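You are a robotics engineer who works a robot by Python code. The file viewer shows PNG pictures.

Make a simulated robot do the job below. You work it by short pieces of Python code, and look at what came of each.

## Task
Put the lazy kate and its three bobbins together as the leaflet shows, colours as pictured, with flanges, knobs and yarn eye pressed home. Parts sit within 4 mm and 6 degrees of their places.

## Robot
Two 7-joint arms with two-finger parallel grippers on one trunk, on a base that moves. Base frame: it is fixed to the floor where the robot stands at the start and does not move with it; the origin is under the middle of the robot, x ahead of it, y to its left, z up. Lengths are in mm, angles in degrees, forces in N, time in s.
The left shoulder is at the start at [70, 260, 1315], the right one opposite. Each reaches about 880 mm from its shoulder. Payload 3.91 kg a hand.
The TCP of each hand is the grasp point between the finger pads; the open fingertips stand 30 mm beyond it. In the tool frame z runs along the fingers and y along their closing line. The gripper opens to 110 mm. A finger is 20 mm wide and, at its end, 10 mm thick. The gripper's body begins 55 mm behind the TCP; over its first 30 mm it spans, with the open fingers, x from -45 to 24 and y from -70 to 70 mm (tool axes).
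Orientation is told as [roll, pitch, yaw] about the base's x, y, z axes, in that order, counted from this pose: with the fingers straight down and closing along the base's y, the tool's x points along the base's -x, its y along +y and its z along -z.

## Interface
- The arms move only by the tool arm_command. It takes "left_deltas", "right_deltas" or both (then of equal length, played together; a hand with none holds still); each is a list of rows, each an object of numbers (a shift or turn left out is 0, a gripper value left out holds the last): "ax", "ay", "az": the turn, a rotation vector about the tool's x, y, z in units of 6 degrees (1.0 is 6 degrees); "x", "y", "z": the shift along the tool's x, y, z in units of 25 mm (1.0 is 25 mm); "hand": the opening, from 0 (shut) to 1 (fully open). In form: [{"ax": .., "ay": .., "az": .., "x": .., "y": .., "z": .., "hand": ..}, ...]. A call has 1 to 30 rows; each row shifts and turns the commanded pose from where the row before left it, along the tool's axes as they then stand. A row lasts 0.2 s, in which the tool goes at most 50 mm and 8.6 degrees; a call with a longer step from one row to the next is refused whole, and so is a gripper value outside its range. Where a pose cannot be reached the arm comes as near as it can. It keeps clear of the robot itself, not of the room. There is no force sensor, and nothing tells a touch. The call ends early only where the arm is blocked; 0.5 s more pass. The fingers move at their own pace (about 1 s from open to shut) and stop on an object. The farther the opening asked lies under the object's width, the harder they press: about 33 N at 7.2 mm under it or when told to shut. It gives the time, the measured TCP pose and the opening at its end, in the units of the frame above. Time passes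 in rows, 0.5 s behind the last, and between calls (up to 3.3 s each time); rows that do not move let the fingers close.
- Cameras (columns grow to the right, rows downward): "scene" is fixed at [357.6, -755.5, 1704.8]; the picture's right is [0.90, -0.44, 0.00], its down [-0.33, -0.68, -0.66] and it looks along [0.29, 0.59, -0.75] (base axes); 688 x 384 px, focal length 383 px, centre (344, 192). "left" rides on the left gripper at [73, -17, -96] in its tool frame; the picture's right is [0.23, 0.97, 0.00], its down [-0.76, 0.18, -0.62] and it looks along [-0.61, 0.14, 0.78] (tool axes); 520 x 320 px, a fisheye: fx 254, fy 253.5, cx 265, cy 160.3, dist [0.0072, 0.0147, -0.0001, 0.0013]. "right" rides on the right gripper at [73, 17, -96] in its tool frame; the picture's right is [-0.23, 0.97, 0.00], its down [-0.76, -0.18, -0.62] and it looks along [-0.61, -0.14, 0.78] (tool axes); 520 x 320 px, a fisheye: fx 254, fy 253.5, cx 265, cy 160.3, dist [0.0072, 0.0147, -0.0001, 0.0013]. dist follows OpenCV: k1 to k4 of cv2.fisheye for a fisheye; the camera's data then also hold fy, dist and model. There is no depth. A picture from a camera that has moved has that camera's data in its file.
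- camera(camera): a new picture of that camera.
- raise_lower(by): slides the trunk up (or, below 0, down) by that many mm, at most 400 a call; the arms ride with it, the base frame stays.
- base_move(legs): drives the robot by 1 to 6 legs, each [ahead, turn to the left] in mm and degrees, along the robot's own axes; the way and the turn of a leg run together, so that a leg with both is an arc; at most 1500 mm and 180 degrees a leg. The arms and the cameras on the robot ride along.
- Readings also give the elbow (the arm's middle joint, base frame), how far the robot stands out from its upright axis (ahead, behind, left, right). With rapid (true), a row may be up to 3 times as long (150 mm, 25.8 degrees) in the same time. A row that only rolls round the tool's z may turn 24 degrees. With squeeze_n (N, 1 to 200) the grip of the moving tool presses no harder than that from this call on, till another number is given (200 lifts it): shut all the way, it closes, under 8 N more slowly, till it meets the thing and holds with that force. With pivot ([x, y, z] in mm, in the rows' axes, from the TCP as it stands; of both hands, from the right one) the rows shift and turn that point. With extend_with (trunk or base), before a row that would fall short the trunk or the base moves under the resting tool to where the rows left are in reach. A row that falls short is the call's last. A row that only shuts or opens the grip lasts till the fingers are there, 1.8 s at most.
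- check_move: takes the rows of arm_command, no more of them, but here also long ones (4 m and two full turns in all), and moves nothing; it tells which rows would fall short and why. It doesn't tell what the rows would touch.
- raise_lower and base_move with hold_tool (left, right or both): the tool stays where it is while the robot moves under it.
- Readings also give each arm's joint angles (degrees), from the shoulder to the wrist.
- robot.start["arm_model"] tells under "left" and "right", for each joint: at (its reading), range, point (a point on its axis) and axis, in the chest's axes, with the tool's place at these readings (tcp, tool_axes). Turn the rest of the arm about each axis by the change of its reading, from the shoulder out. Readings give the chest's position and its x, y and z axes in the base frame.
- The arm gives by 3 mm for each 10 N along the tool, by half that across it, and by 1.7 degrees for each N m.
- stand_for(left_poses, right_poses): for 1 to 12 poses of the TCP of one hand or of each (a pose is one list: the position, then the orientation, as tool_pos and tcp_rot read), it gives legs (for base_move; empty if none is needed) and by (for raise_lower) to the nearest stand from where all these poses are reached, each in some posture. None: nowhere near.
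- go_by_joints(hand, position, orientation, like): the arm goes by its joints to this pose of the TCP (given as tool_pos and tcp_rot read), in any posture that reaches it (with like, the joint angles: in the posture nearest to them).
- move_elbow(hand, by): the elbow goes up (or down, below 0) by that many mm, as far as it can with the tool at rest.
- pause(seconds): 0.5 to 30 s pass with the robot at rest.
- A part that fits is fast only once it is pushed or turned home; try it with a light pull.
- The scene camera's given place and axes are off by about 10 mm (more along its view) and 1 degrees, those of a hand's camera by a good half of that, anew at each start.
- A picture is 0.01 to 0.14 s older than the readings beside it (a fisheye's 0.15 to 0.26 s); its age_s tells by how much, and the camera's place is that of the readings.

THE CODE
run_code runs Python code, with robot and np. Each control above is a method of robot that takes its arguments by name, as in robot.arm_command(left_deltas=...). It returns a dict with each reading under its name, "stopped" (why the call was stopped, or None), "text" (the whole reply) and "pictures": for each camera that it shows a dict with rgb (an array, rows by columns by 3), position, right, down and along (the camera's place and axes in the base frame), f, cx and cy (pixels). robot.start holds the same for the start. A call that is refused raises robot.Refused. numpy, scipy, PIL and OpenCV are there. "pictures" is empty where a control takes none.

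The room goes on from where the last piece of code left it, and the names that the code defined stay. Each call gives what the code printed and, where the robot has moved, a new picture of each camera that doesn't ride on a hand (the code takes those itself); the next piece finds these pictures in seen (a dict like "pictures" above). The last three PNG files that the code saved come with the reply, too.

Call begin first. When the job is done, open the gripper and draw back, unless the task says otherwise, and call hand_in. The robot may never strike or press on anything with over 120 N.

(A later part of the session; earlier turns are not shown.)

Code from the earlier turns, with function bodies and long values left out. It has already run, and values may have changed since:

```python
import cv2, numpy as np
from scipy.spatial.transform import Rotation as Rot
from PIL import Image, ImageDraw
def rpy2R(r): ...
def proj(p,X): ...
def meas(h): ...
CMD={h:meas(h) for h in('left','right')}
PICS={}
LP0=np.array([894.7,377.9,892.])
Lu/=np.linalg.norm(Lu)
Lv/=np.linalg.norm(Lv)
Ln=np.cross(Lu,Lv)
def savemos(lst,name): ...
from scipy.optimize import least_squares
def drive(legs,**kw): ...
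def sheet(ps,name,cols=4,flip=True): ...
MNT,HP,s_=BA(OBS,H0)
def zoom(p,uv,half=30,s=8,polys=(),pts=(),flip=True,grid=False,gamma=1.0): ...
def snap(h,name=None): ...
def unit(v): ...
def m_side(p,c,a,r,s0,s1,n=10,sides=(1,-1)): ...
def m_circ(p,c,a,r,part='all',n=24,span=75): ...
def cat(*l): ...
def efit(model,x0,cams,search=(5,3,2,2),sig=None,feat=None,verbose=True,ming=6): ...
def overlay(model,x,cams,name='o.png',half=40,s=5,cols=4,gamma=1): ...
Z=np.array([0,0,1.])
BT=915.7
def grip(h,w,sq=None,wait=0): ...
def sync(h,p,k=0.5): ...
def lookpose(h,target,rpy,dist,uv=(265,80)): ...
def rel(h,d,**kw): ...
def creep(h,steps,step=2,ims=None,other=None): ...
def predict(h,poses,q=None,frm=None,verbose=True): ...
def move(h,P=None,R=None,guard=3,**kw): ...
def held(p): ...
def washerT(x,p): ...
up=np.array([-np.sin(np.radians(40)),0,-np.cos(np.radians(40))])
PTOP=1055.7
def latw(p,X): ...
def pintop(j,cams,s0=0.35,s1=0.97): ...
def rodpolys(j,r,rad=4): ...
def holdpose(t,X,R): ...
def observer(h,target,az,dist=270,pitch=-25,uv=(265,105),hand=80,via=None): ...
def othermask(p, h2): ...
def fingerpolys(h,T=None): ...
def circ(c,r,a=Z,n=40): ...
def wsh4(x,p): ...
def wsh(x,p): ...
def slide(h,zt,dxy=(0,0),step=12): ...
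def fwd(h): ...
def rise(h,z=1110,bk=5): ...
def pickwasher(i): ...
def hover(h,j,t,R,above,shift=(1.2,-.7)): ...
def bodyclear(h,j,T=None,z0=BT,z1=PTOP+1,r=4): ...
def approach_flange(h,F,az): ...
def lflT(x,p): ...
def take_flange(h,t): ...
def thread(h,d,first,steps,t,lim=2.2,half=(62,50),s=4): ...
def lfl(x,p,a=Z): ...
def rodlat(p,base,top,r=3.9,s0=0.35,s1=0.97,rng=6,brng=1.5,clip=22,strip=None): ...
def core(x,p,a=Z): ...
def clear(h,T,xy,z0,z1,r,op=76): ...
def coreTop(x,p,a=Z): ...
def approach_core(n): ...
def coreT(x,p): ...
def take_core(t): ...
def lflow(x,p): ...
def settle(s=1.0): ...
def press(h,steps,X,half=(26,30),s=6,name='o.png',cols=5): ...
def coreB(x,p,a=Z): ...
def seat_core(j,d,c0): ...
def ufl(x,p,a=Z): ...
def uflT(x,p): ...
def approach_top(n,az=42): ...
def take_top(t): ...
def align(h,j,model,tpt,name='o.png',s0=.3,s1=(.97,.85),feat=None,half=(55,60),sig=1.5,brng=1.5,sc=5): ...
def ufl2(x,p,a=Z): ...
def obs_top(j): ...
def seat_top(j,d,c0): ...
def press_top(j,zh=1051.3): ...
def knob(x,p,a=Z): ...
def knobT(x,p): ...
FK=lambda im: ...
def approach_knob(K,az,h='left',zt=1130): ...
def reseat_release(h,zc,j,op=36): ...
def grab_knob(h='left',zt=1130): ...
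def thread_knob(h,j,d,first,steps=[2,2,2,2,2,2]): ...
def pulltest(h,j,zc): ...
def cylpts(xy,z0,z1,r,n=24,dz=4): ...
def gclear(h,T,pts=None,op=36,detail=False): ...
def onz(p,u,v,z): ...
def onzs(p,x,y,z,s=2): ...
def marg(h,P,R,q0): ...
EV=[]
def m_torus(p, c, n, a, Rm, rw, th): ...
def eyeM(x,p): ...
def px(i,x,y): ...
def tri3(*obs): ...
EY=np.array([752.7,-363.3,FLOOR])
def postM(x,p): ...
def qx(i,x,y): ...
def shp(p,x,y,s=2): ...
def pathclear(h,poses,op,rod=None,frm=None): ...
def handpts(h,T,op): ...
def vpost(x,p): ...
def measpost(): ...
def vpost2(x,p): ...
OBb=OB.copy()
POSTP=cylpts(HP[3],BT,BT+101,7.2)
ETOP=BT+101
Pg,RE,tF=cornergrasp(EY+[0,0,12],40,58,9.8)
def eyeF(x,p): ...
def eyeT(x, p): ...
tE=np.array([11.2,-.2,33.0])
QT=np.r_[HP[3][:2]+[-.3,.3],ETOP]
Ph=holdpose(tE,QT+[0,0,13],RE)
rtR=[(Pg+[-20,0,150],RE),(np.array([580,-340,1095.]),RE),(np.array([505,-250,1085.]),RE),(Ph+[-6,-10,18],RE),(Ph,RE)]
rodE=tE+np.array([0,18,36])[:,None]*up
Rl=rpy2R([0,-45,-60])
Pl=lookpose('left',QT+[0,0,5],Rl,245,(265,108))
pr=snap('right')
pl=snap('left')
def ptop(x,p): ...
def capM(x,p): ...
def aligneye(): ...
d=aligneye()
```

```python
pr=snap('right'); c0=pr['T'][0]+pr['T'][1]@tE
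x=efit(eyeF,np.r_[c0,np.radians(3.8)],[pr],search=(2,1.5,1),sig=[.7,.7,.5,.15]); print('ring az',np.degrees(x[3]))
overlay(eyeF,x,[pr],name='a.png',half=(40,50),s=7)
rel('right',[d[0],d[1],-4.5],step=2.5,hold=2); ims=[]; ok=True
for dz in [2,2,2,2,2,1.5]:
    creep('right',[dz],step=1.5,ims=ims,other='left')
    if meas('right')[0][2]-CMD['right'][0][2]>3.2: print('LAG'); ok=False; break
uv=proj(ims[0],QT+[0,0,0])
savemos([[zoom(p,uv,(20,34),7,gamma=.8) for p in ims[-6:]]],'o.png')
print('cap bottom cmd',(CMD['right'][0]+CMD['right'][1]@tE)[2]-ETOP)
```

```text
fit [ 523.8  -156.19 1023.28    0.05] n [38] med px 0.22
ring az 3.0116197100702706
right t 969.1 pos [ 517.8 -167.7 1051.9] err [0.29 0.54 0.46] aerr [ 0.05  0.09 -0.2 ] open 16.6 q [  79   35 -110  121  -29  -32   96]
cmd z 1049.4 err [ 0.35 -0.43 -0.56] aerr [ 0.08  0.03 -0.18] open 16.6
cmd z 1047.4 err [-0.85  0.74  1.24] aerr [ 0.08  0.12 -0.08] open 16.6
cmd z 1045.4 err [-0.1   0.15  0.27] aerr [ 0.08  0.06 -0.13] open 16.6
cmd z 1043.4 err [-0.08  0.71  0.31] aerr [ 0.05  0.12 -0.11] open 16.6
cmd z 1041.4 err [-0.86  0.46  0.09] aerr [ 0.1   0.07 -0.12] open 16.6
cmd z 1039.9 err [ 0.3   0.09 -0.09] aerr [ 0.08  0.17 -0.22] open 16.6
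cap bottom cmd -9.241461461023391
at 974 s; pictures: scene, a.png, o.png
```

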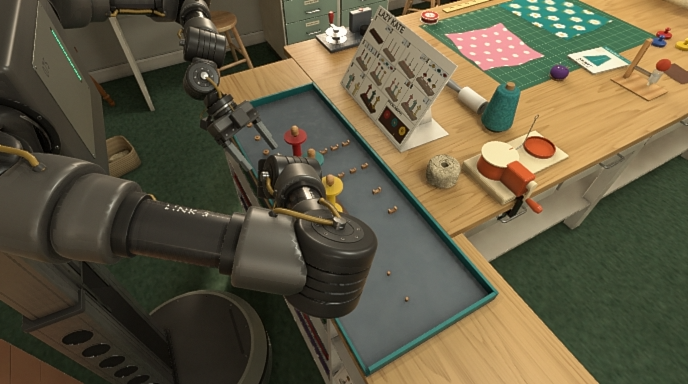

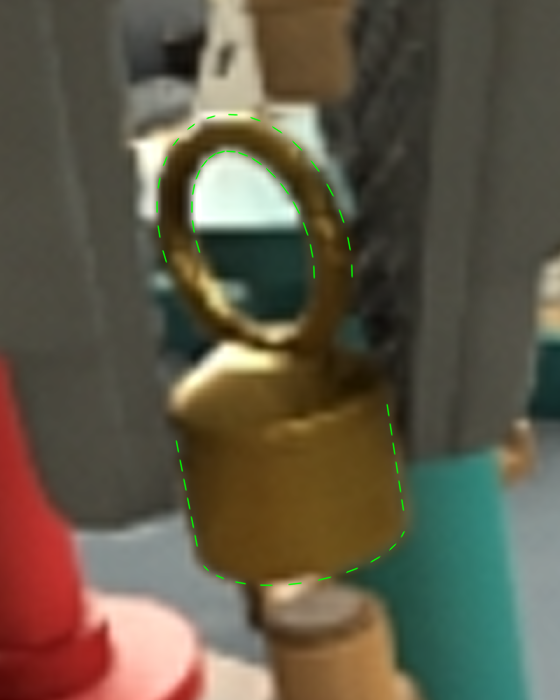

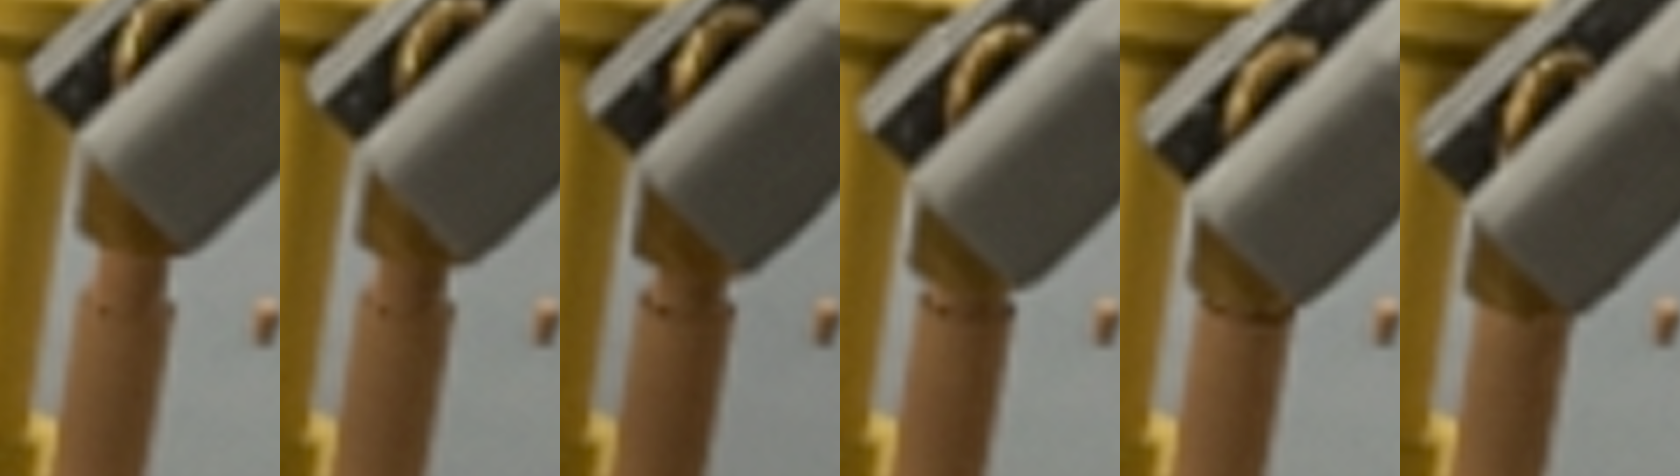

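```python
def press_to(h,X,lag=8.5,maxn=9,dz=1.5):
    o='left' if h=='right' else 'right'; ims=[]; zs=[]
    for i in range(maxn):
        rel(h,[0,0,-dz],step=1.5,hold=3,verbose=False,tol=25)
        p=snap(h); P,R=p['T']; po=snap(o); L=P[2]-CMD[h][0][2]
        print('cmd z %.1f tcp z %.1f'%(CMD[h][0][2],P[2]),'err',P-CMD[h][0],'aerr',np.degrees(Rot.from_matrix(R@CMD[h][1].T).as_rotvec()),'open',p['open'])
        if not ims: uv=proj(po,X)
        ims.append(zoom(po,uv,(18,30),6,gamma=.8))
        if L>lag: break
    savemos([ims[-8:]],'o.png')
press_to('right',QT-[0,0,3])
```

```text
cmd z 1038.4 tcp z 1038.6 err [-0.1   1.52  0.21] aerr [ 0.16  0.1  -0.13] open 16.6
cmd z 1036.9 tcp z 1038.8 err [-0.66  0.32  1.9 ] aerr [ 0.26  0.01 -0.16] open 16.6
cmd z 1035.4 tcp z 1039.1 err [0.15 0.84 3.71] aerr [ 0.32 -0.08 -0.15] open 16.6
cmd z 1033.9 tcp z 1038.4 err [0.65 0.56 4.46] aerr [ 0.35 -0.27 -0.28] open 16.6
cmd z 1032.4 tcp z 1038.0 err [0.3  0.89 5.56] aerr [ 0.55 -0.25 -0.16] open 16.6
cmd z 1030.9 tcp z 1038.4 err [0.18 0.99 7.51] aerr [ 0.7  -0.44 -0.21] open 16.6
cmd z 1029.4 tcp z 1038.3 err [0.26 1.27 8.83] aerr [ 0.73 -0.51 -0.17] open 16.6
at 981 s; pictures: scene, o.png
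```

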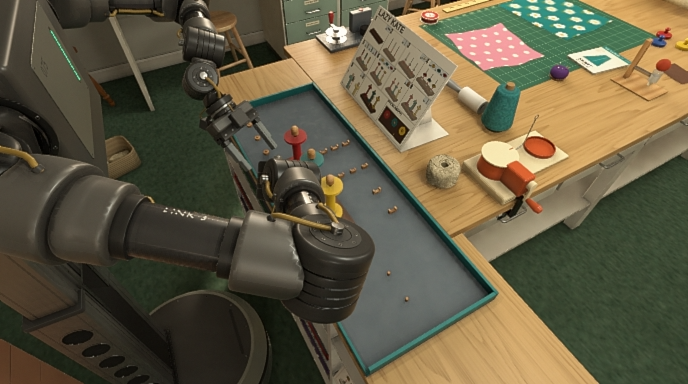

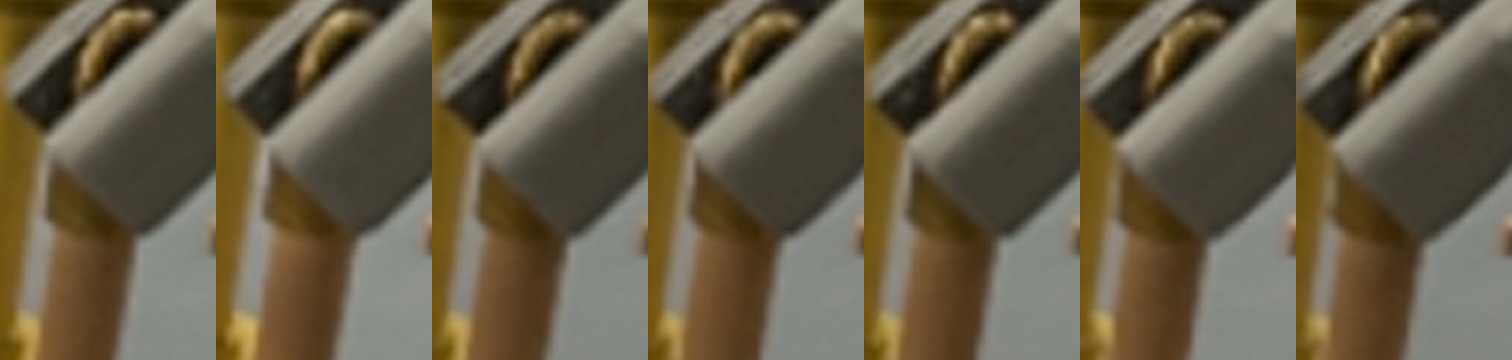

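```python
P=CMD['right'][0]; ims=[]; im2=[]
for z in (1038.3,1041.3,1044.3):
    move('right',[P[0],P[1],z],step=2,hold=3,tol=25); ims.append(snap('left')); im2.append(snap('right'))
uv=proj(ims[0],QT-[0,0,5])
savemos([[zoom(p,uv,(20,30),7,gamma=.8) for p in ims]+[zoom(p,proj(held(p),tE),(28,42),5,gamma=.8) for p in im2]],'o.png')
```

```text
right t 982.5 pos [ 517.5 -168.6 1038.5] err [-0.01 -0.36  0.2 ] aerr [ 0.18  0.1  -0.14] open 16.6 q [  77   35 -109  120  -27  -33   93]
right t 983.6 pos [ 517.8 -168.  1041.9] err [0.29 0.24 0.6 ] aerr [ 0.13  0.04 -0.  ] open 16.6 q [  77   35 -109  120  -28  -33   94]
right t 984.7 pos [ 517.3 -167.4 1044.8] err [-0.21  0.84  0.5 ] aerr [ 0.13  0.04 -0.  ] open 16.6 q [  78   35 -110  120  -27  -33   94]
at 985 s; pictures: scene, o.png
```

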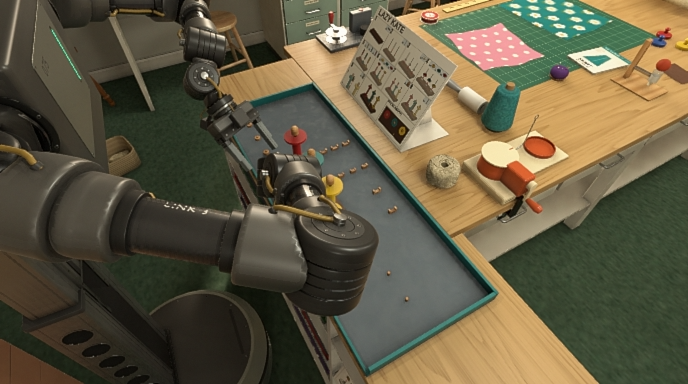

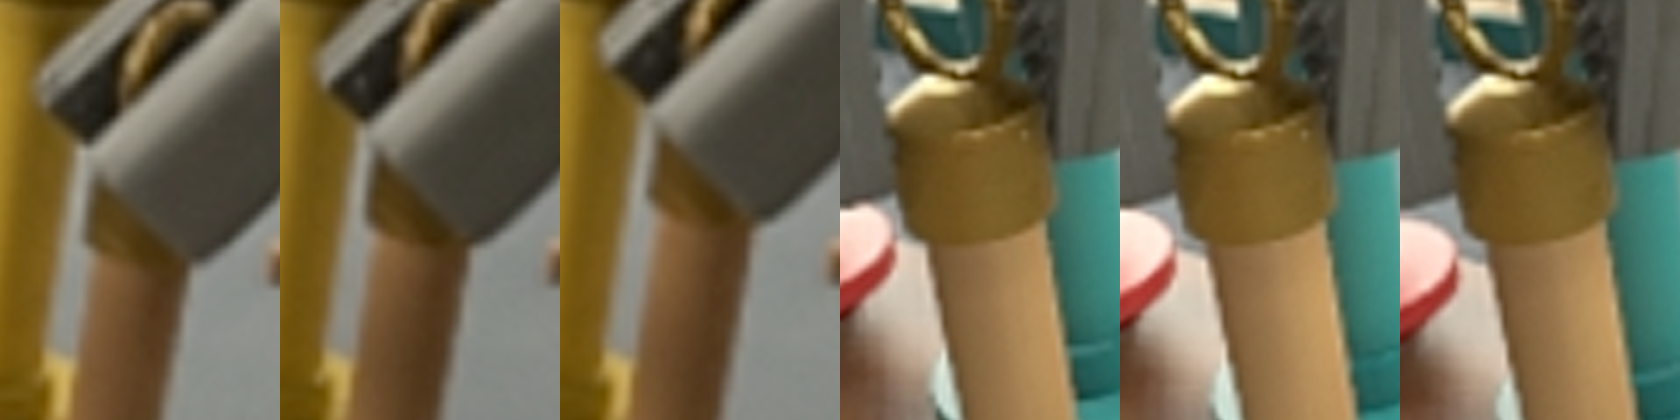

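```python
P=CMD['right'][0]
move('right',[P[0],P[1],1035],step=1.5,hold=3,tol=25)
move('right',[P[0],P[1],1038.0],step=1.5,hold=2,tol=25)
grip('right',32,wait=2)
P,R=CMD['right']; f=unit(np.r_[R[:2,2],0])
move('right',P-f*14+[0,0,8],step=5,verbose=False); move('right',P-f*42+[0,0,12],step=10,hold=2); settle(1.0)
pr=snap('right'); pl=snap('left')
c0=np.r_[QT[:2],ETOP-10.3]
xf_=efit(eyeF,np.r_[c0,np.radians(3.8)],[pr,pl],search=(3,2,1.5,1),sig=[1.5,1.5,1.5,.2]); print('ring az',np.degrees(xf_[3]),'cap bottom above board',xf_[2]-BT)
overlay(eyeF,xf_,[pr,pl],half=(40,50),s=8,gamma=.8); FV=[pr,pl]
```

```text
right t 986.8 pos [ 516.7 -168.  1039. ] err [-0.81  0.24  4.  ] aerr [ 0.14 -0.14 -0.23] open 16.6 q [  77   35 -110  120  -26  -33   93]
right t 987.7 pos [ 516.8 -168.1 1039.1] err [-0.71  0.14  1.1 ] aerr [ 0.09 -0.03 -0.27] open 16.6 q [  77   35 -110  120  -26  -33   93]
right opening 31.8 pos [ 518.7 -168.2 1037.8] err [ 1.19  0.04 -0.2 ] 
right t 991.2 pos [ 495.  -203.4 1049.5] err [-0.24  0.45 -0.5 ] aerr [ 0.09 -0.03 -0.27] open 31.8 q [  77   42 -110  126  -26  -33   91]
fit [ 523.67 -158.28 1005.99    0.06] n [55, 49] med px 0.33
ring az 3.172110079857769 cap bottom above board 90.288523177574
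at 992 s; pictures: scene, o.png
```

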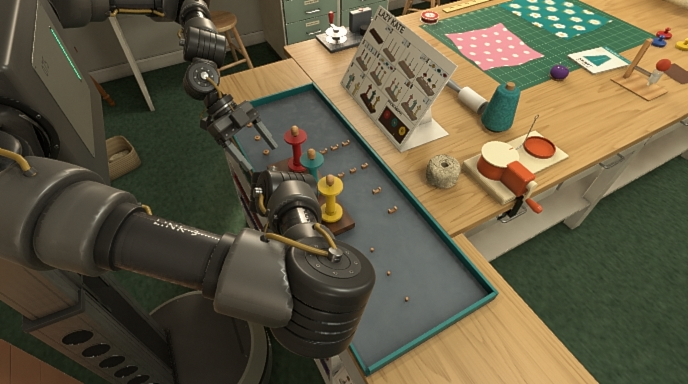

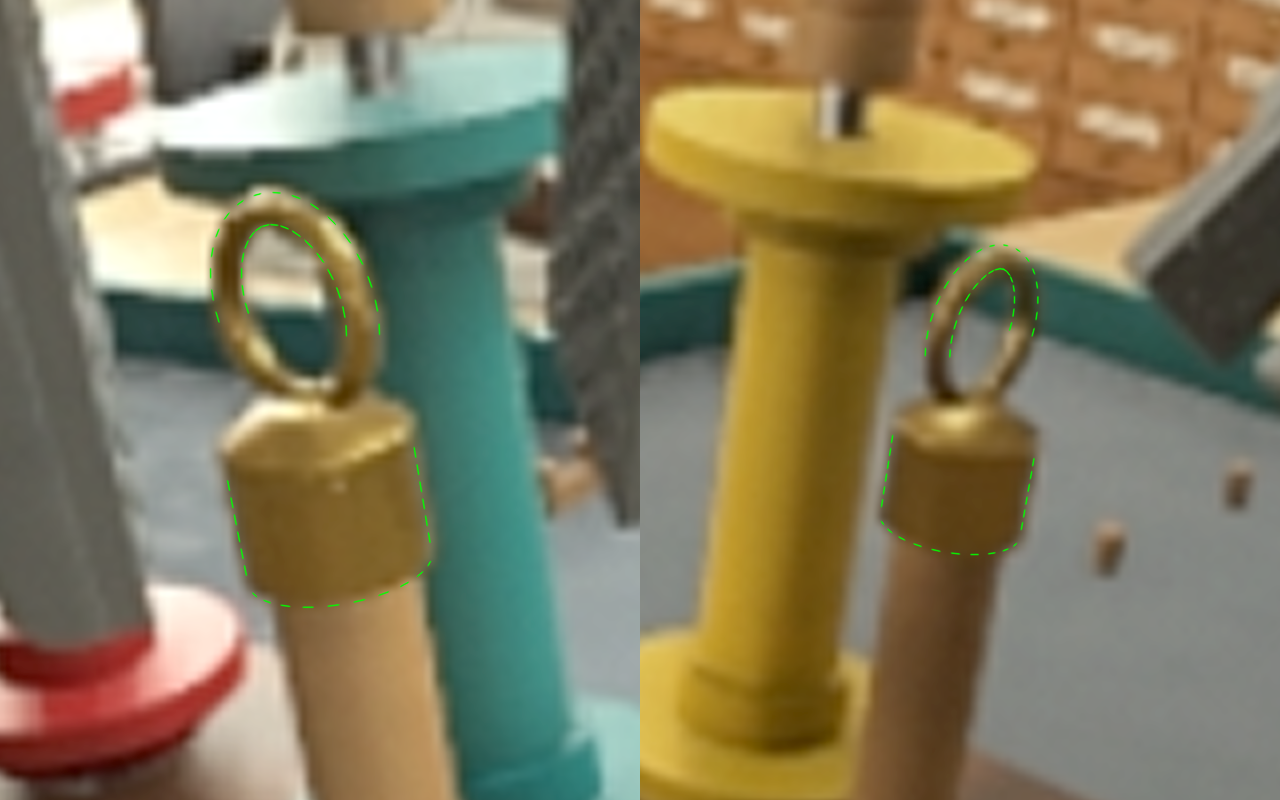

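```python
print(list(PICS.keys()))
OB=np.vstack([OBb,POSTP,cylpts(HP[3],ETOP-10,ETOP+27,10.5)])
R1=rpy2R([0,-45,48]); P1=lookpose('right',np.r_[HP[1][:2]+[-15,-15],985],R1,380,(265,95)); print(P1)
rt=[(P1,R1)]; print(pathclear('right',rt,60)); w=predict('right',rt)
```

```text
['leaf0', 'la', 'lb', 'lc', 'ld', 'le', 'lf', 'lg', 'lh', 'li', 's1', 's2', 's3', 'r_a', 'pg0', 'k3']
[ 397.44 -272.35 1106.79]
[(11.6, None)]
 pred [ 397.44 -272.35 1106.79] [  94.   59. -144.  144.    5.  -40.   74.] worst margin -37
at 992 s; pictures: none, as the robot has not moved
```

```python
ks=['la','lb','lc','ld','le','lf','lg','lh','li']
sheet([PICS[k] for k in ks],'o.png',cols=3)
print(LP0,Lu,Lv,Ln)
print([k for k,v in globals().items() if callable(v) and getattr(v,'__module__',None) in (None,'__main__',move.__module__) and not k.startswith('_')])
```

```text
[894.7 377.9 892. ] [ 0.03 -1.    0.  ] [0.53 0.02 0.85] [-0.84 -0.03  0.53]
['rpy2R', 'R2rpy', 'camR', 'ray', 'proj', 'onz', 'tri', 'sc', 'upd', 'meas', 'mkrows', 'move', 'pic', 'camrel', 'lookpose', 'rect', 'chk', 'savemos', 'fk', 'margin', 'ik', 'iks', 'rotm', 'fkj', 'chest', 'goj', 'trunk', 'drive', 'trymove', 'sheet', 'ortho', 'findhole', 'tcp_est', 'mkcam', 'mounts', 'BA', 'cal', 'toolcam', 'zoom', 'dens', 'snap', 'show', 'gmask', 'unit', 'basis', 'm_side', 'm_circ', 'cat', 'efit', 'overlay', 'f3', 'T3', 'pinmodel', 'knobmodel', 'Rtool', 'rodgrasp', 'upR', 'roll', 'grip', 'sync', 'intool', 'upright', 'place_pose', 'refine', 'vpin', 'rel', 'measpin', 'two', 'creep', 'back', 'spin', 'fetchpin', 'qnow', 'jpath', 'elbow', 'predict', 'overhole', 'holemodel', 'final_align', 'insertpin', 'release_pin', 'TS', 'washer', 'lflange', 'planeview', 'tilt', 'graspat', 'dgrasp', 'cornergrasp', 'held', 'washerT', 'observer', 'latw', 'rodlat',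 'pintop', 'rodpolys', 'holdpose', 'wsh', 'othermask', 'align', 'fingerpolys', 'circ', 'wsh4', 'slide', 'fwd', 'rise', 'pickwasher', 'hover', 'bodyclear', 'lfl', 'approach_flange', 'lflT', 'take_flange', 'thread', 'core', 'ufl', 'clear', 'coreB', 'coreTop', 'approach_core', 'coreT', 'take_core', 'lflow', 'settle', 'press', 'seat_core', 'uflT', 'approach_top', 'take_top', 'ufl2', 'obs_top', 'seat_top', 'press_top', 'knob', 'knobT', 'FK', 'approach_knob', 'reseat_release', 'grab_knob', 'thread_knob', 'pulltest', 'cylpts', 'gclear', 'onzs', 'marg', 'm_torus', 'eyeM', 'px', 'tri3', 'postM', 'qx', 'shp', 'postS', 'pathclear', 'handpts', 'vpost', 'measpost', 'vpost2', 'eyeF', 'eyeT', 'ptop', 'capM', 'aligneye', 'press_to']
at 992 s; pictures: o.png
```

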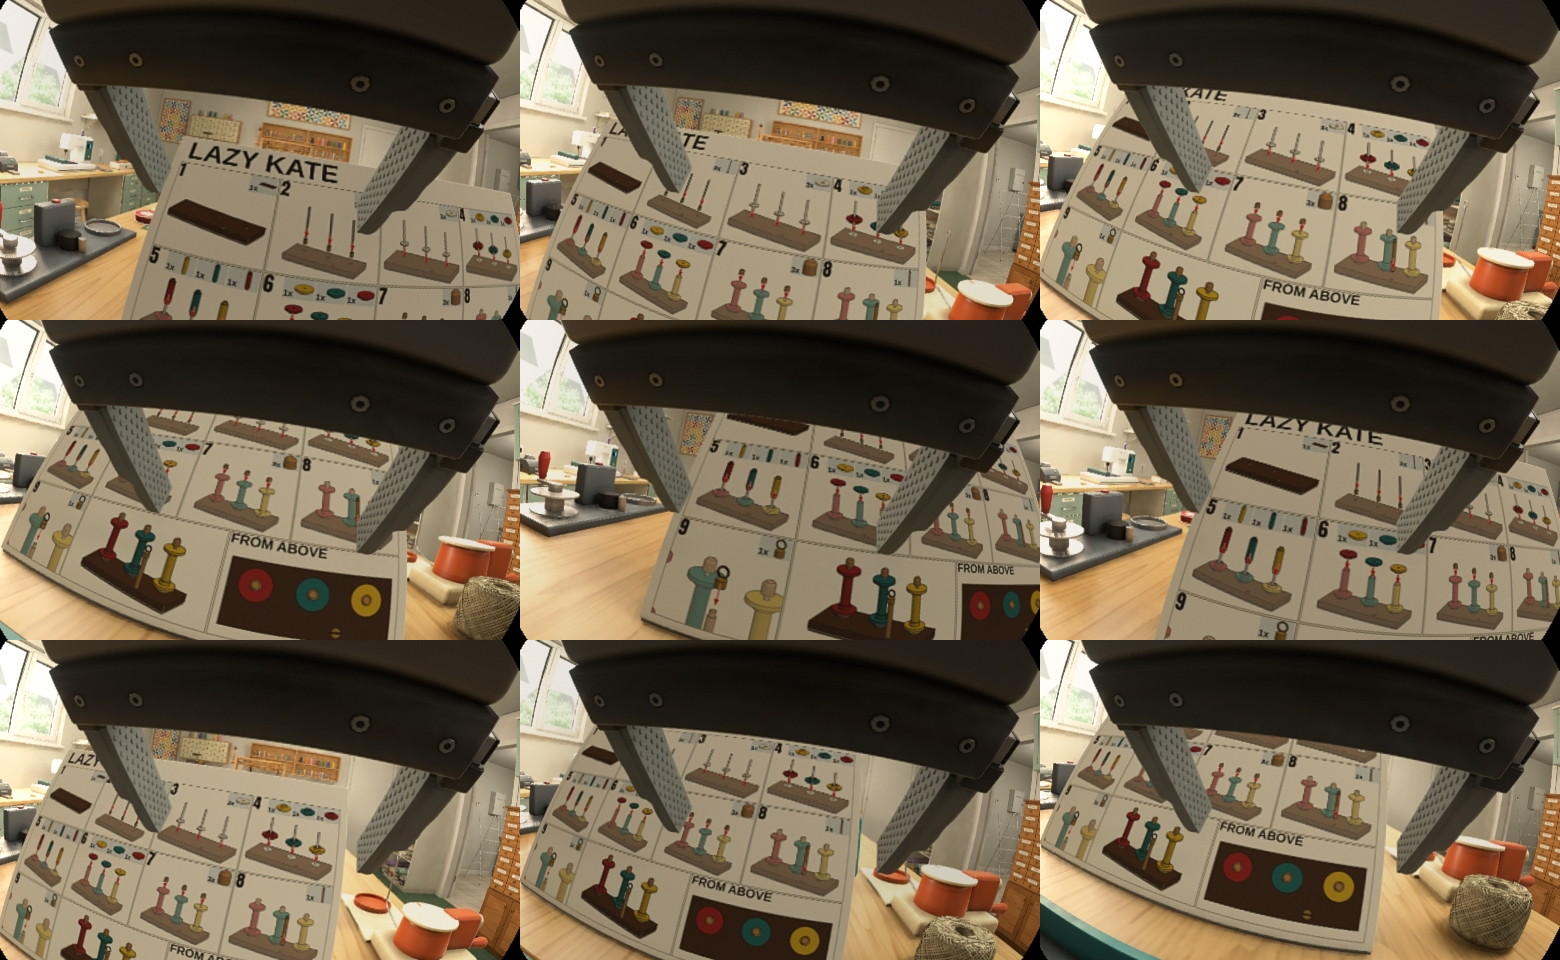

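```python
tg=np.array([572,-115,985.])
R1=rpy2R([0,-42,66]); P1=lookpose('right',tg,R1,400,(265,90))
P,R=CMD['right']; f=unit(np.r_[R[:2,2],0])
rtR=[(P-f*30+[8,-10,15],R),(P1,R1)]; print(P1,pathclear('right',rtR,32)); wr=predict('right',rtR)
R2=rpy2R([0,-42,-62]); P2=lookpose('left',tg,R2,400,(265,90)); rtL=[(P2,R2)]; print(P2,pathclear('left',rtL,80)); wl=predict('left',rtL)
savemos([[zoom(PICS['ld'],(519-135,319-243),(62,58),7),zoom(PICS['le'],(519-210,319-265),(70,58),7)]],'a.png')
```

```text
[ 452.58 -321.52 1133.93] [(20.5, None), (39.8, None)]
 pred [ 487.34 -239.29 1065.  ] [  77.   49. -108.  129.  -29.  -30.   89.] worst margin 15
 pred [ 452.58 -321.52 1133.93] [  85.   69. -103.  137.  -36.  -11.   81.] worst margin 7
[ 438.13   94.01 1134.45] [(47.6, None)]
 pred [ 438.13   94.01 1134.45] [ 78.  62. -95. 143. -41. -24.  93.] worst margin 1
at 992 s; pictures: a.png
```

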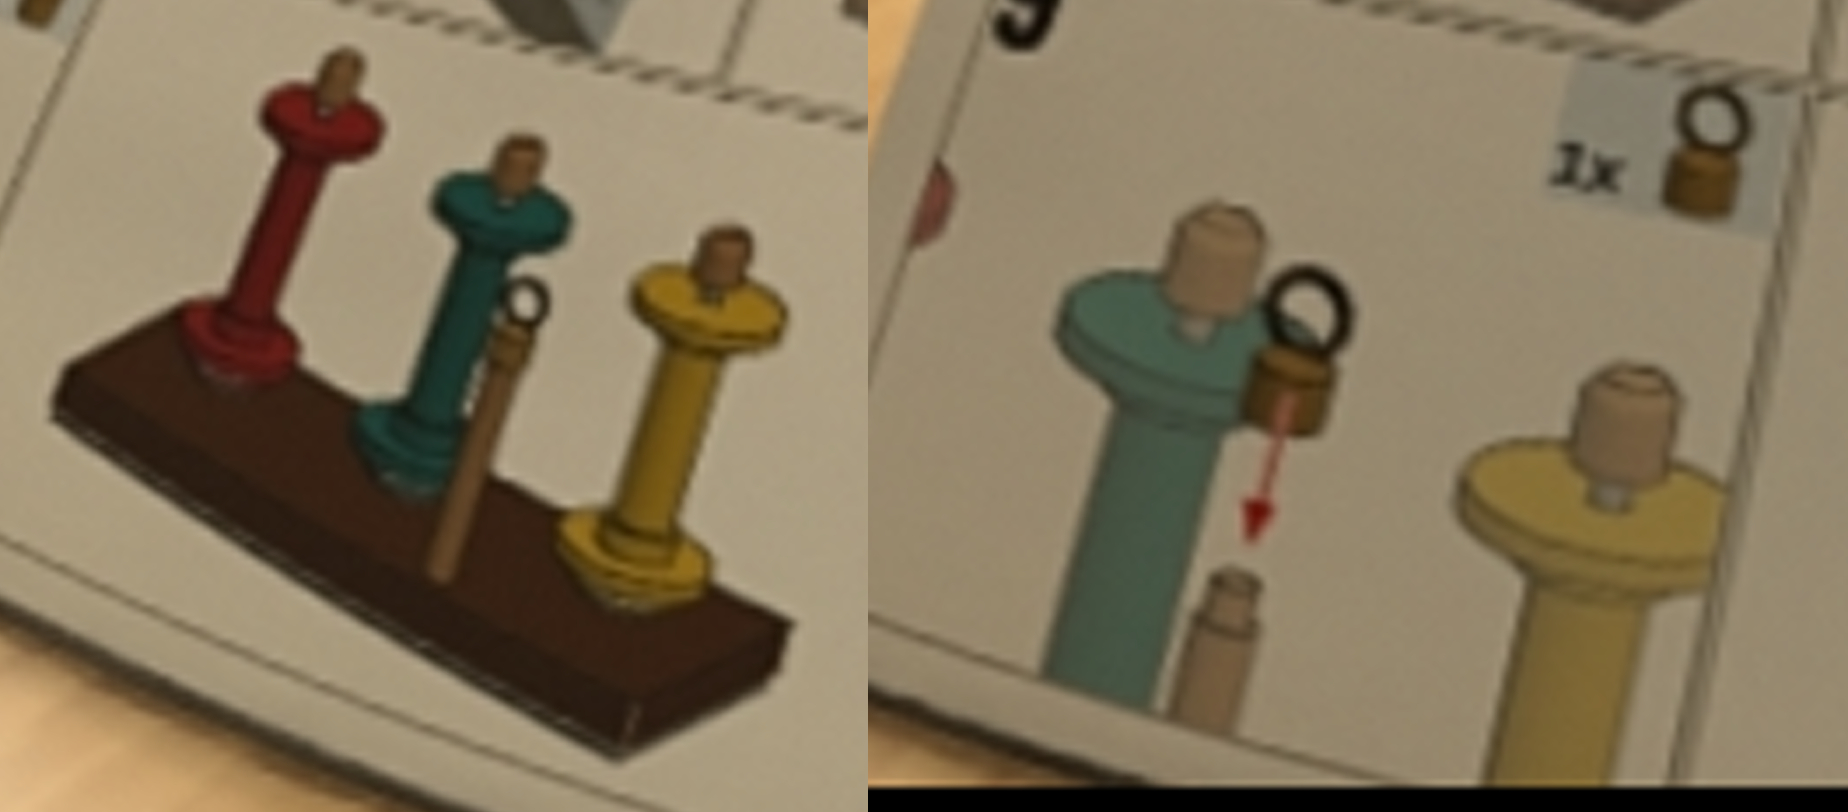

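```python
move('right',*rtR[0])
drive([[-50,0]])
R1=rpy2R([0,-42,68]); P1=lookpose('right',tg,R1,385,(265,90)); R2=rpy2R([0,-42,-62]); P2=lookpose('left',tg,R2,375,(265,90))
print(P1,P2,pathclear('right',[(P1,R1)],100),pathclear('left',[(P2,R2)],100)); wr=predict('right',[(P1,R1)]); wl=predict('left',[(P2,R2)])
if min(wr,wl)>6:
    move('right',P1,R1,hand=60); move('left',P2,R2,hand=110); grip('right',110,wait=1); settle(1.0)
    pr=snap('right'); pl=snap('left'); FV+=[pr,pl]
    savemos([[zoom(p,proj(p,tg),(95,80),4,gamma=.85) for p in (pl,pr)]],'o.png')
```

```text
right t 993.7 pos [ 487.3 -240.1 1065.5] err [-0.04 -0.81  0.5 ] aerr [ 0.09 -0.03 -0.27] open 31.8 q [  81   49 -112  130  -26  -30   90]
base [1.6, -92.9, -0.1] [3.9, -90.6, 1396.7] None
[ 466.24 -313.64 1127.44] [ 450.57   75.19 1123.66] [(67.9, None)] [(69.6, None)]
 pred [ 466.24 -313.64 1127.44] [  88.   62. -105.  125.  -35.   -3.   79.] worst margin 15
 pred [ 450.57   75.19 1123.66] [ 78.  55. -92. 132. -42. -19.  92.] worst margin 10
right t 997.1 pos [ 466.4 -312.  1127.2] err [ 0.16  1.64 -0.24] aerr [0.24 0.06 0.13] open 59.9 q [  91   61 -109  125  -33   -3   79]
left t 999.1 pos [ 451.1   76.1 1123. ] err [ 0.53  0.91 -0.66] aerr [-0.23  0.22 -0.17] open 110.0 q [ 76  55 -90 131 -44 -19  91]
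right opening 109.8 pos [ 466.7 -312.1 1127. ] err [ 0.46  1.54 -0.44]
at 1001 s; pictures: scene, o.png
```

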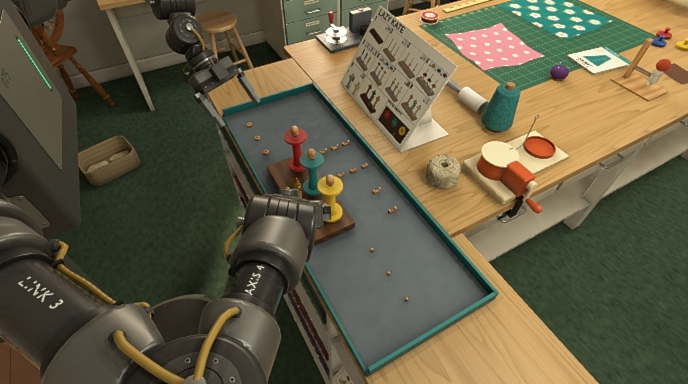

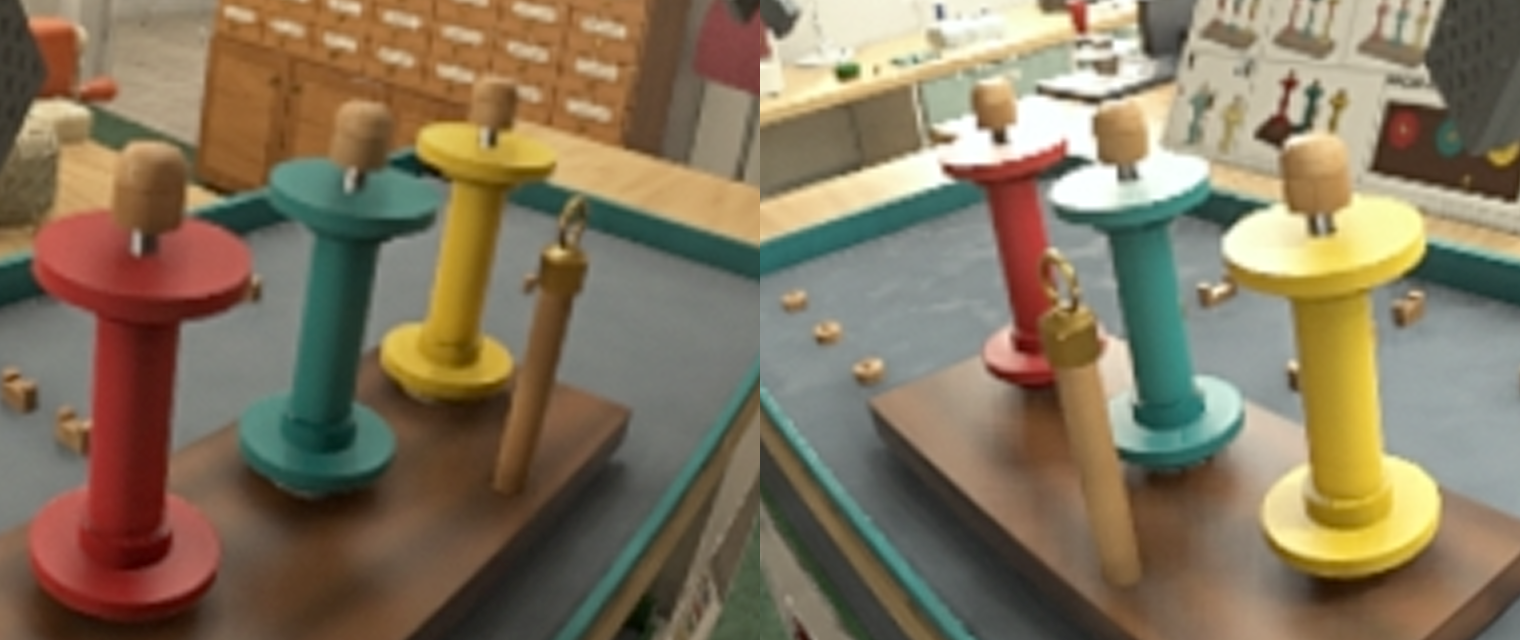

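```python
pl,pr=FV[3],FV[2]
def disc(x,p):
    c=x[:3]; return cat(m_circ(p,c,Z,29.8,'sides',28,80) if False else m_circ(p,c,Z,29.8,'far',24,85),m_circ(p,c-[0,0,x[3]],Z,29.8,'near',24,80))
ims=[]
for j in range(3):
    k=efit(knob,np.r_[HP[j][:2],PTOP-10],[pl,pr],search=(3,2,1.5),sig=[2,2,2],verbose=False)
    f_=efit(disc,np.r_[HP[j][:2],1035.5,7.5],[pl,pr],search=(3,2,1.5),sig=[2,2,2,.3],verbose=False)
    l_=efit(disc,np.r_[HP[j][:2],934,7],[pl,pr],search=(3,2,1.5),sig=[2,2,2,.3],verbose=False)
    print(j,'knob xy off',k[:2]-HP[j][:2],'bottom above board %.1f'%(k[2]-BT),'| top flange off',f_[:2]-HP[j][:2],'top %.1f'%(f_[2]-BT),'| lower off',l_[:2]-HP[j][:2],'top %.1f'%(l_[2]-BT))
    for p in (pl,pr):
        X,T=cat(knob(k,p),disc(f_,p),disc(l_,p)); ims.append(zoom(p,proj(p,np.r_[HP[j][:2],990]),(36,72),4,[[u-t*.6,u+t*.6] for u,t in zip(X,T)],gamma=.85))
savemos([ims],'o.png')
x=efit(eyeF,xf_,[pl,pr],search=(2,1.5,1),sig=[1.5,1.5,1.5,.2]); print('eye off',x[:2]-HP[3][:2],x[2]-BT,'ring az',np.degrees(x[3]))
```

```text
0 knob xy off [0.24 0.76] bottom above board 129.3 | top flange off [0.5  0.69] top 120.4 | lower off [0.2  0.75] top 18.5
1 knob xy off [-0.09  0.64] bottom above board 128.9 | top flange off [0.37 0.56] top 119.8 | lower off [-0.35  0.15] top 18.3
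2 knob xy off [-0.28  1.3 ] bottom above board 129.0 | top flange off [-0.29  0.78] top 120.1 | lower off [-0.39  0.27] top 18.3
fit [ 524.33 -157.49 1005.7     0.  ] n [53, 56] med px 0.26
eye off [0.01 0.45] 90.00089863539404 ring az 0.12807420058212468
at 1001 s; pictures: o.png
```

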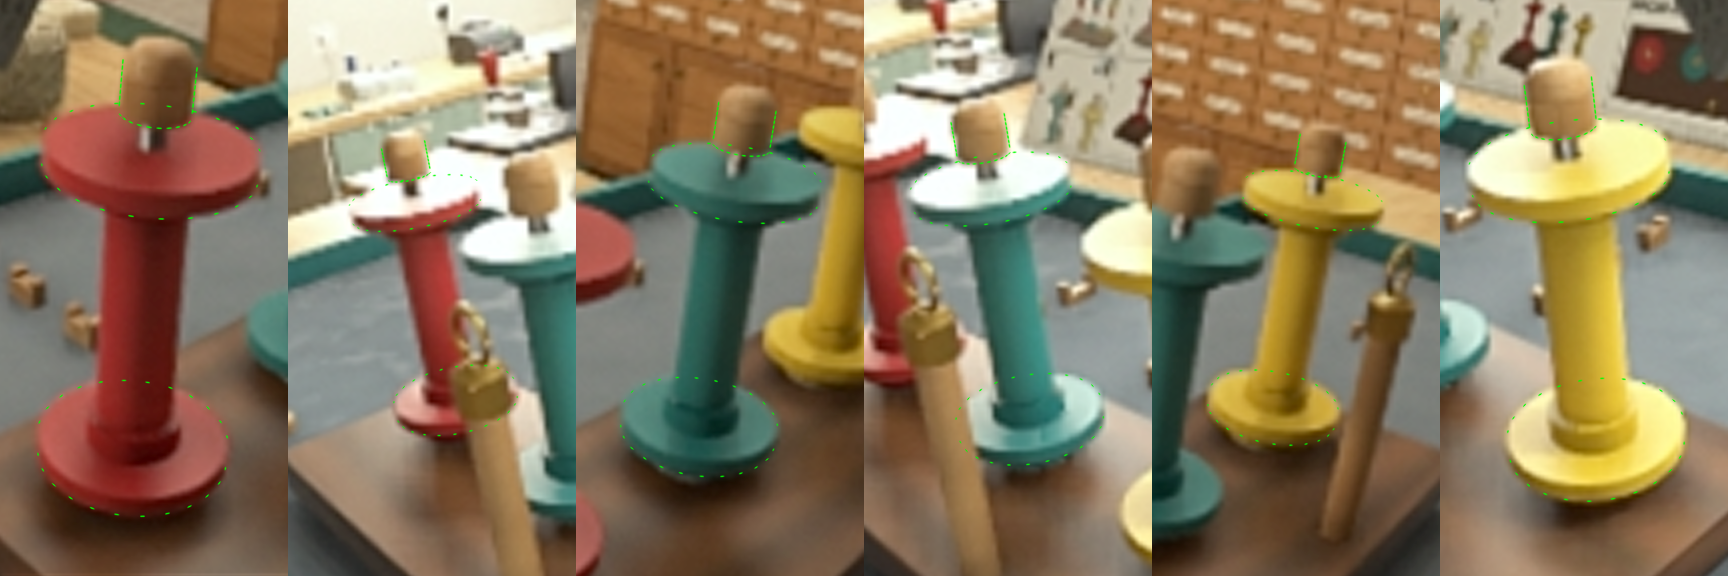

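```python
RC=np.r_[HP[3][:2],BT+90+25.6]
for az,pit,dist in ((90,-42,215),(90,-42,235),(95,-42,235)):
    R=rpy2R([0,pit,az]); P=lookpose('right',RC,R,dist,(265,100)); print(P,np.degrees(np.arctan2(*(RC-(P+R@[73,17,-96]))[[1,0]])),pathclear('right',[(P,R)],50),predict('right',[(P,R)],verbose=False))
R=rpy2R([0,-42,88]); P=lookpose('right',RC,R,215,(265,100))
grip('right',50,wait=1)
if pathclear('right',[(P,R)],50)[0][0]>25:
    move('right',P,R,hold=2); settle(1.0); pe=snap('right')
    res=[]
    for a0 in (-2,3.8,9):
        x=efit(eyeF,np.r_[HP[3][:2],BT+90,np.radians(a0)],[pe,FV[3]],search=(2,1.5,1,1),sig=[1.5,1.5,1.5,.3],verbose=False); print(a0,x[:3],np.degrees(x[3]))
    ims=[]
    for a0 in (-2.2,3.8,9.8):
        X,T=eyeF(np.r_[x[:3],np.radians(a0)],pe); ims.append(zoom(pe,proj(pe,RC-[0,0,8]),(20,32),13,[[u-t*.4,u+t*.4] for u,t in zip(X,T)],gamma=.8))
    savemos([ims],'o.png')
```

```text
[ 515.26 -232.62 1092.61] 82.31746792320843 [(25.1, None)] 28.822904153294203
[ 513.16 -250.85 1100.56] 82.41269829450306 [(35.3, None)] 28.56635864409735
[ 521.3  -251.47 1100.56] 87.41269829450306 [(29.7, None)] 30.603080283051497
right opening 49.7 pos [ 467.3 -312.8 1127.2] err [ 1.06  0.84 -0.24] 
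right t 1003.8 pos [ 511.4 -231.9 1094.1] err [-1.26  0.36  1.49] aerr [ 0.09 -0.3  -0.07] open 49.7 q [  88   43 -110  106  -32   12   65]
-2 [ 524.76 -157.99 1005.9 ] 0.17372826643299366
3.8 [ 524.92 -157.75 1005.7 ] 2.948524793046389
9 [ 524.89 -157.7  1005.68] 3.7258349187894053
at 1005 s; pictures: scene, o.png
```

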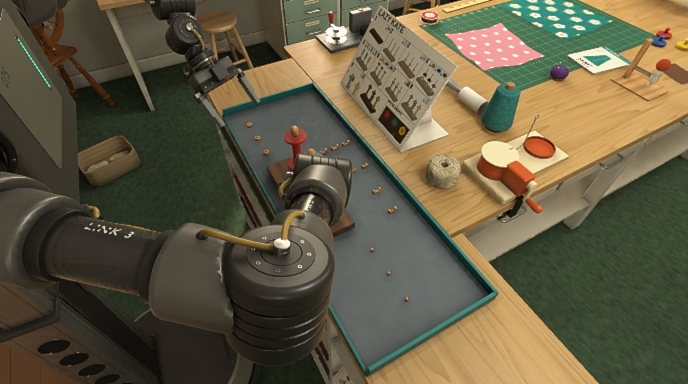

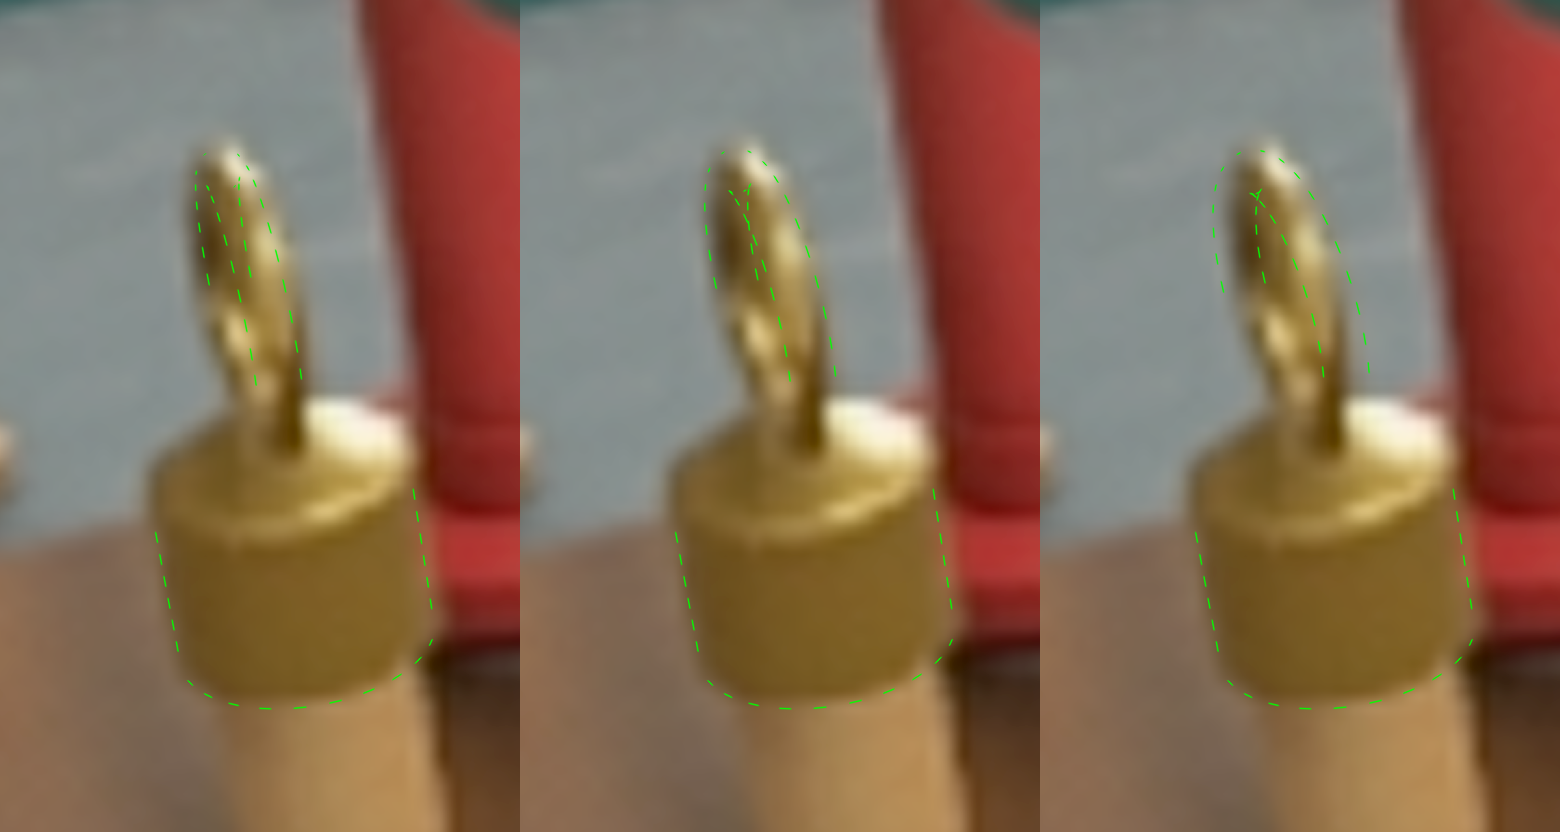

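```python
settle(10); pe2=snap('right')
from scipy.ndimage import gaussian_filter
from scipy.spatial import cKDTree
def ringfit(p,c,az0=3.8):
    uv=proj(p,c+[0,0,2]); u0,v0=int(uv[0]),int(uv[1]); H=17; S=4
    im=p['rgb'][v0-H:v0+H,u0-H:u0+H].astype(float); B=(im[...,0]+im[...,1])/2-im[...,2]; sat=B/(im.sum(2)/3+20)
    g=(np.arange(2*H*S)+.5)/S-.5; U,V=np.meshgrid(u0-H+g,v0-H+g); G=np.c_[U.ravel(),V.ravel()]
    u,v=np.meshgrid(u0-H+np.arange(2*H),v0-H+np.arange(2*H)); px_=254/np.linalg.norm(c-p['position']); th=np.linspace(0,2*np.pi,240)[:,None]
    def curve(x):
        b=np.array([-np.sin(np.radians(x[0])),np.cos(np.radians(x[0])),0]); return proj(p,c+8.9*(np.sin(th)*b+np.cos(th)*Z))+x[1:3]
    dd=cKDTree(curve([az0,0,0])).query(np.c_[u.ravel(),v.ravel()])[0].reshape(u.shape)
    W=(dd<1.5*px_+4)&(v>proj(p,c-[0,0,3])[1])
    def model(x):
        d=cKDTree(curve(x)).query(G)[0].reshape(U.shape); m=np.clip((x[3]*px_-d)*S+.5,0,1)
        return gaussian_filter(m,S*abs(x[4])).reshape(2*H,S,2*H,S).mean((1,3))*x[5]+x[6]
    s=least_squares(lambda x:np.r_[(model(x)-sat)[W]/.05,(x[3]-1.5)/.03],[az0,0.1,0.1,1.5,.7,.6,0],diff_step=None,x_scale=[1,.1,.1,.05,.05,.05,.02])
    return s.x,np.hstack([sat*W,model(s.x)*W])
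out=[]
for nm,p,c in (('tray',EV[2],EY+[0,0,25.8]),('post',pe,RC),('post+10s',pe2,RC)):
    x,im=ringfit(p,c); print(nm,x); out.append(cv2.resize(np.clip(im*255+40,0,255).astype(np.uint8)[::-1,::-1],None,fx=8,fy=8,interpolation=cv2.INTER_NEAREST))
Image.fromarray(np.hstack(out)).save('o.png')
```

```text
tray [ 2.15 -0.85 -1.73  1.47  1.19  0.67 -0.04]
post [ 0.91 -0.96 -0.84  1.48  1.21  0.68 -0.02]
post+10s [ 1.3  -1.03 -0.96  1.48  1.16  0.68 -0.02]
at 1015 s; pictures: scene, o.png
```

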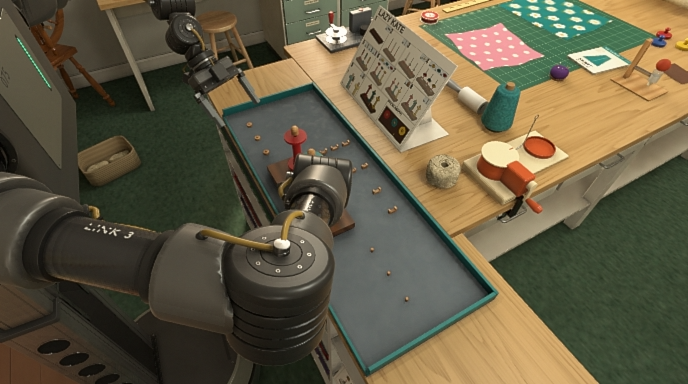

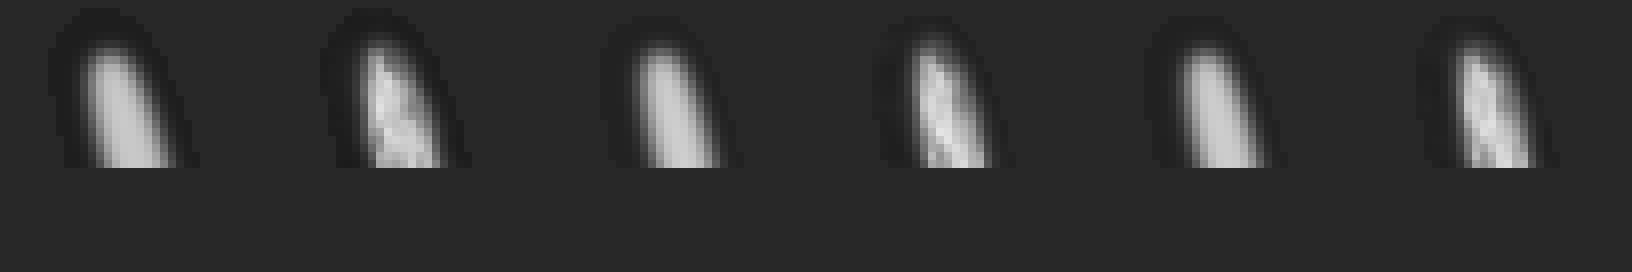

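```python
rt=[(np.array([490,-380,1160.]),rpy2R([0,-38,72]))]; print(pathclear('right',rt,50),predict('right',rt))
move('right',*rt[0],hold=1); grip('right',110,wait=1); settle(1.5)
pr=snap('right'); pl=snap('left')
print('clearance of hands',gclear('right',pr['T'],op=110),gclear('left',pl['T'],op=110),pl['open'],pr['open'])
savemos([[zoom(p,proj(p,tg),(95,80),4,gamma=.85) for p in (pl,pr)]],'o.png')
savemos([[robot.start['pictures']['scene']['rgb'],seen['scene']['rgb']]],'a.png')
```

```text
pred [ 490. -380. 1160.] [  96.   66. -104.  116.  -45.   12.   71.] worst margin 28
[(27.0, None)] 27.76325123833452
right t 1016.6 pos [ 491.  -377.9 1160.7] err [1.  2.1 0.7] aerr [0.26 0.16 0.39] open 49.7 q [  99   65 -109  116  -42   12   72]
right opening 109.1 pos [ 490.9 -378.2 1160.4] err [0.9 1.8 0.4] 
clearance of hands 176.4 100.5 110.0 109.1
at 1019 s; pictures: scene, o.png, a.png
```

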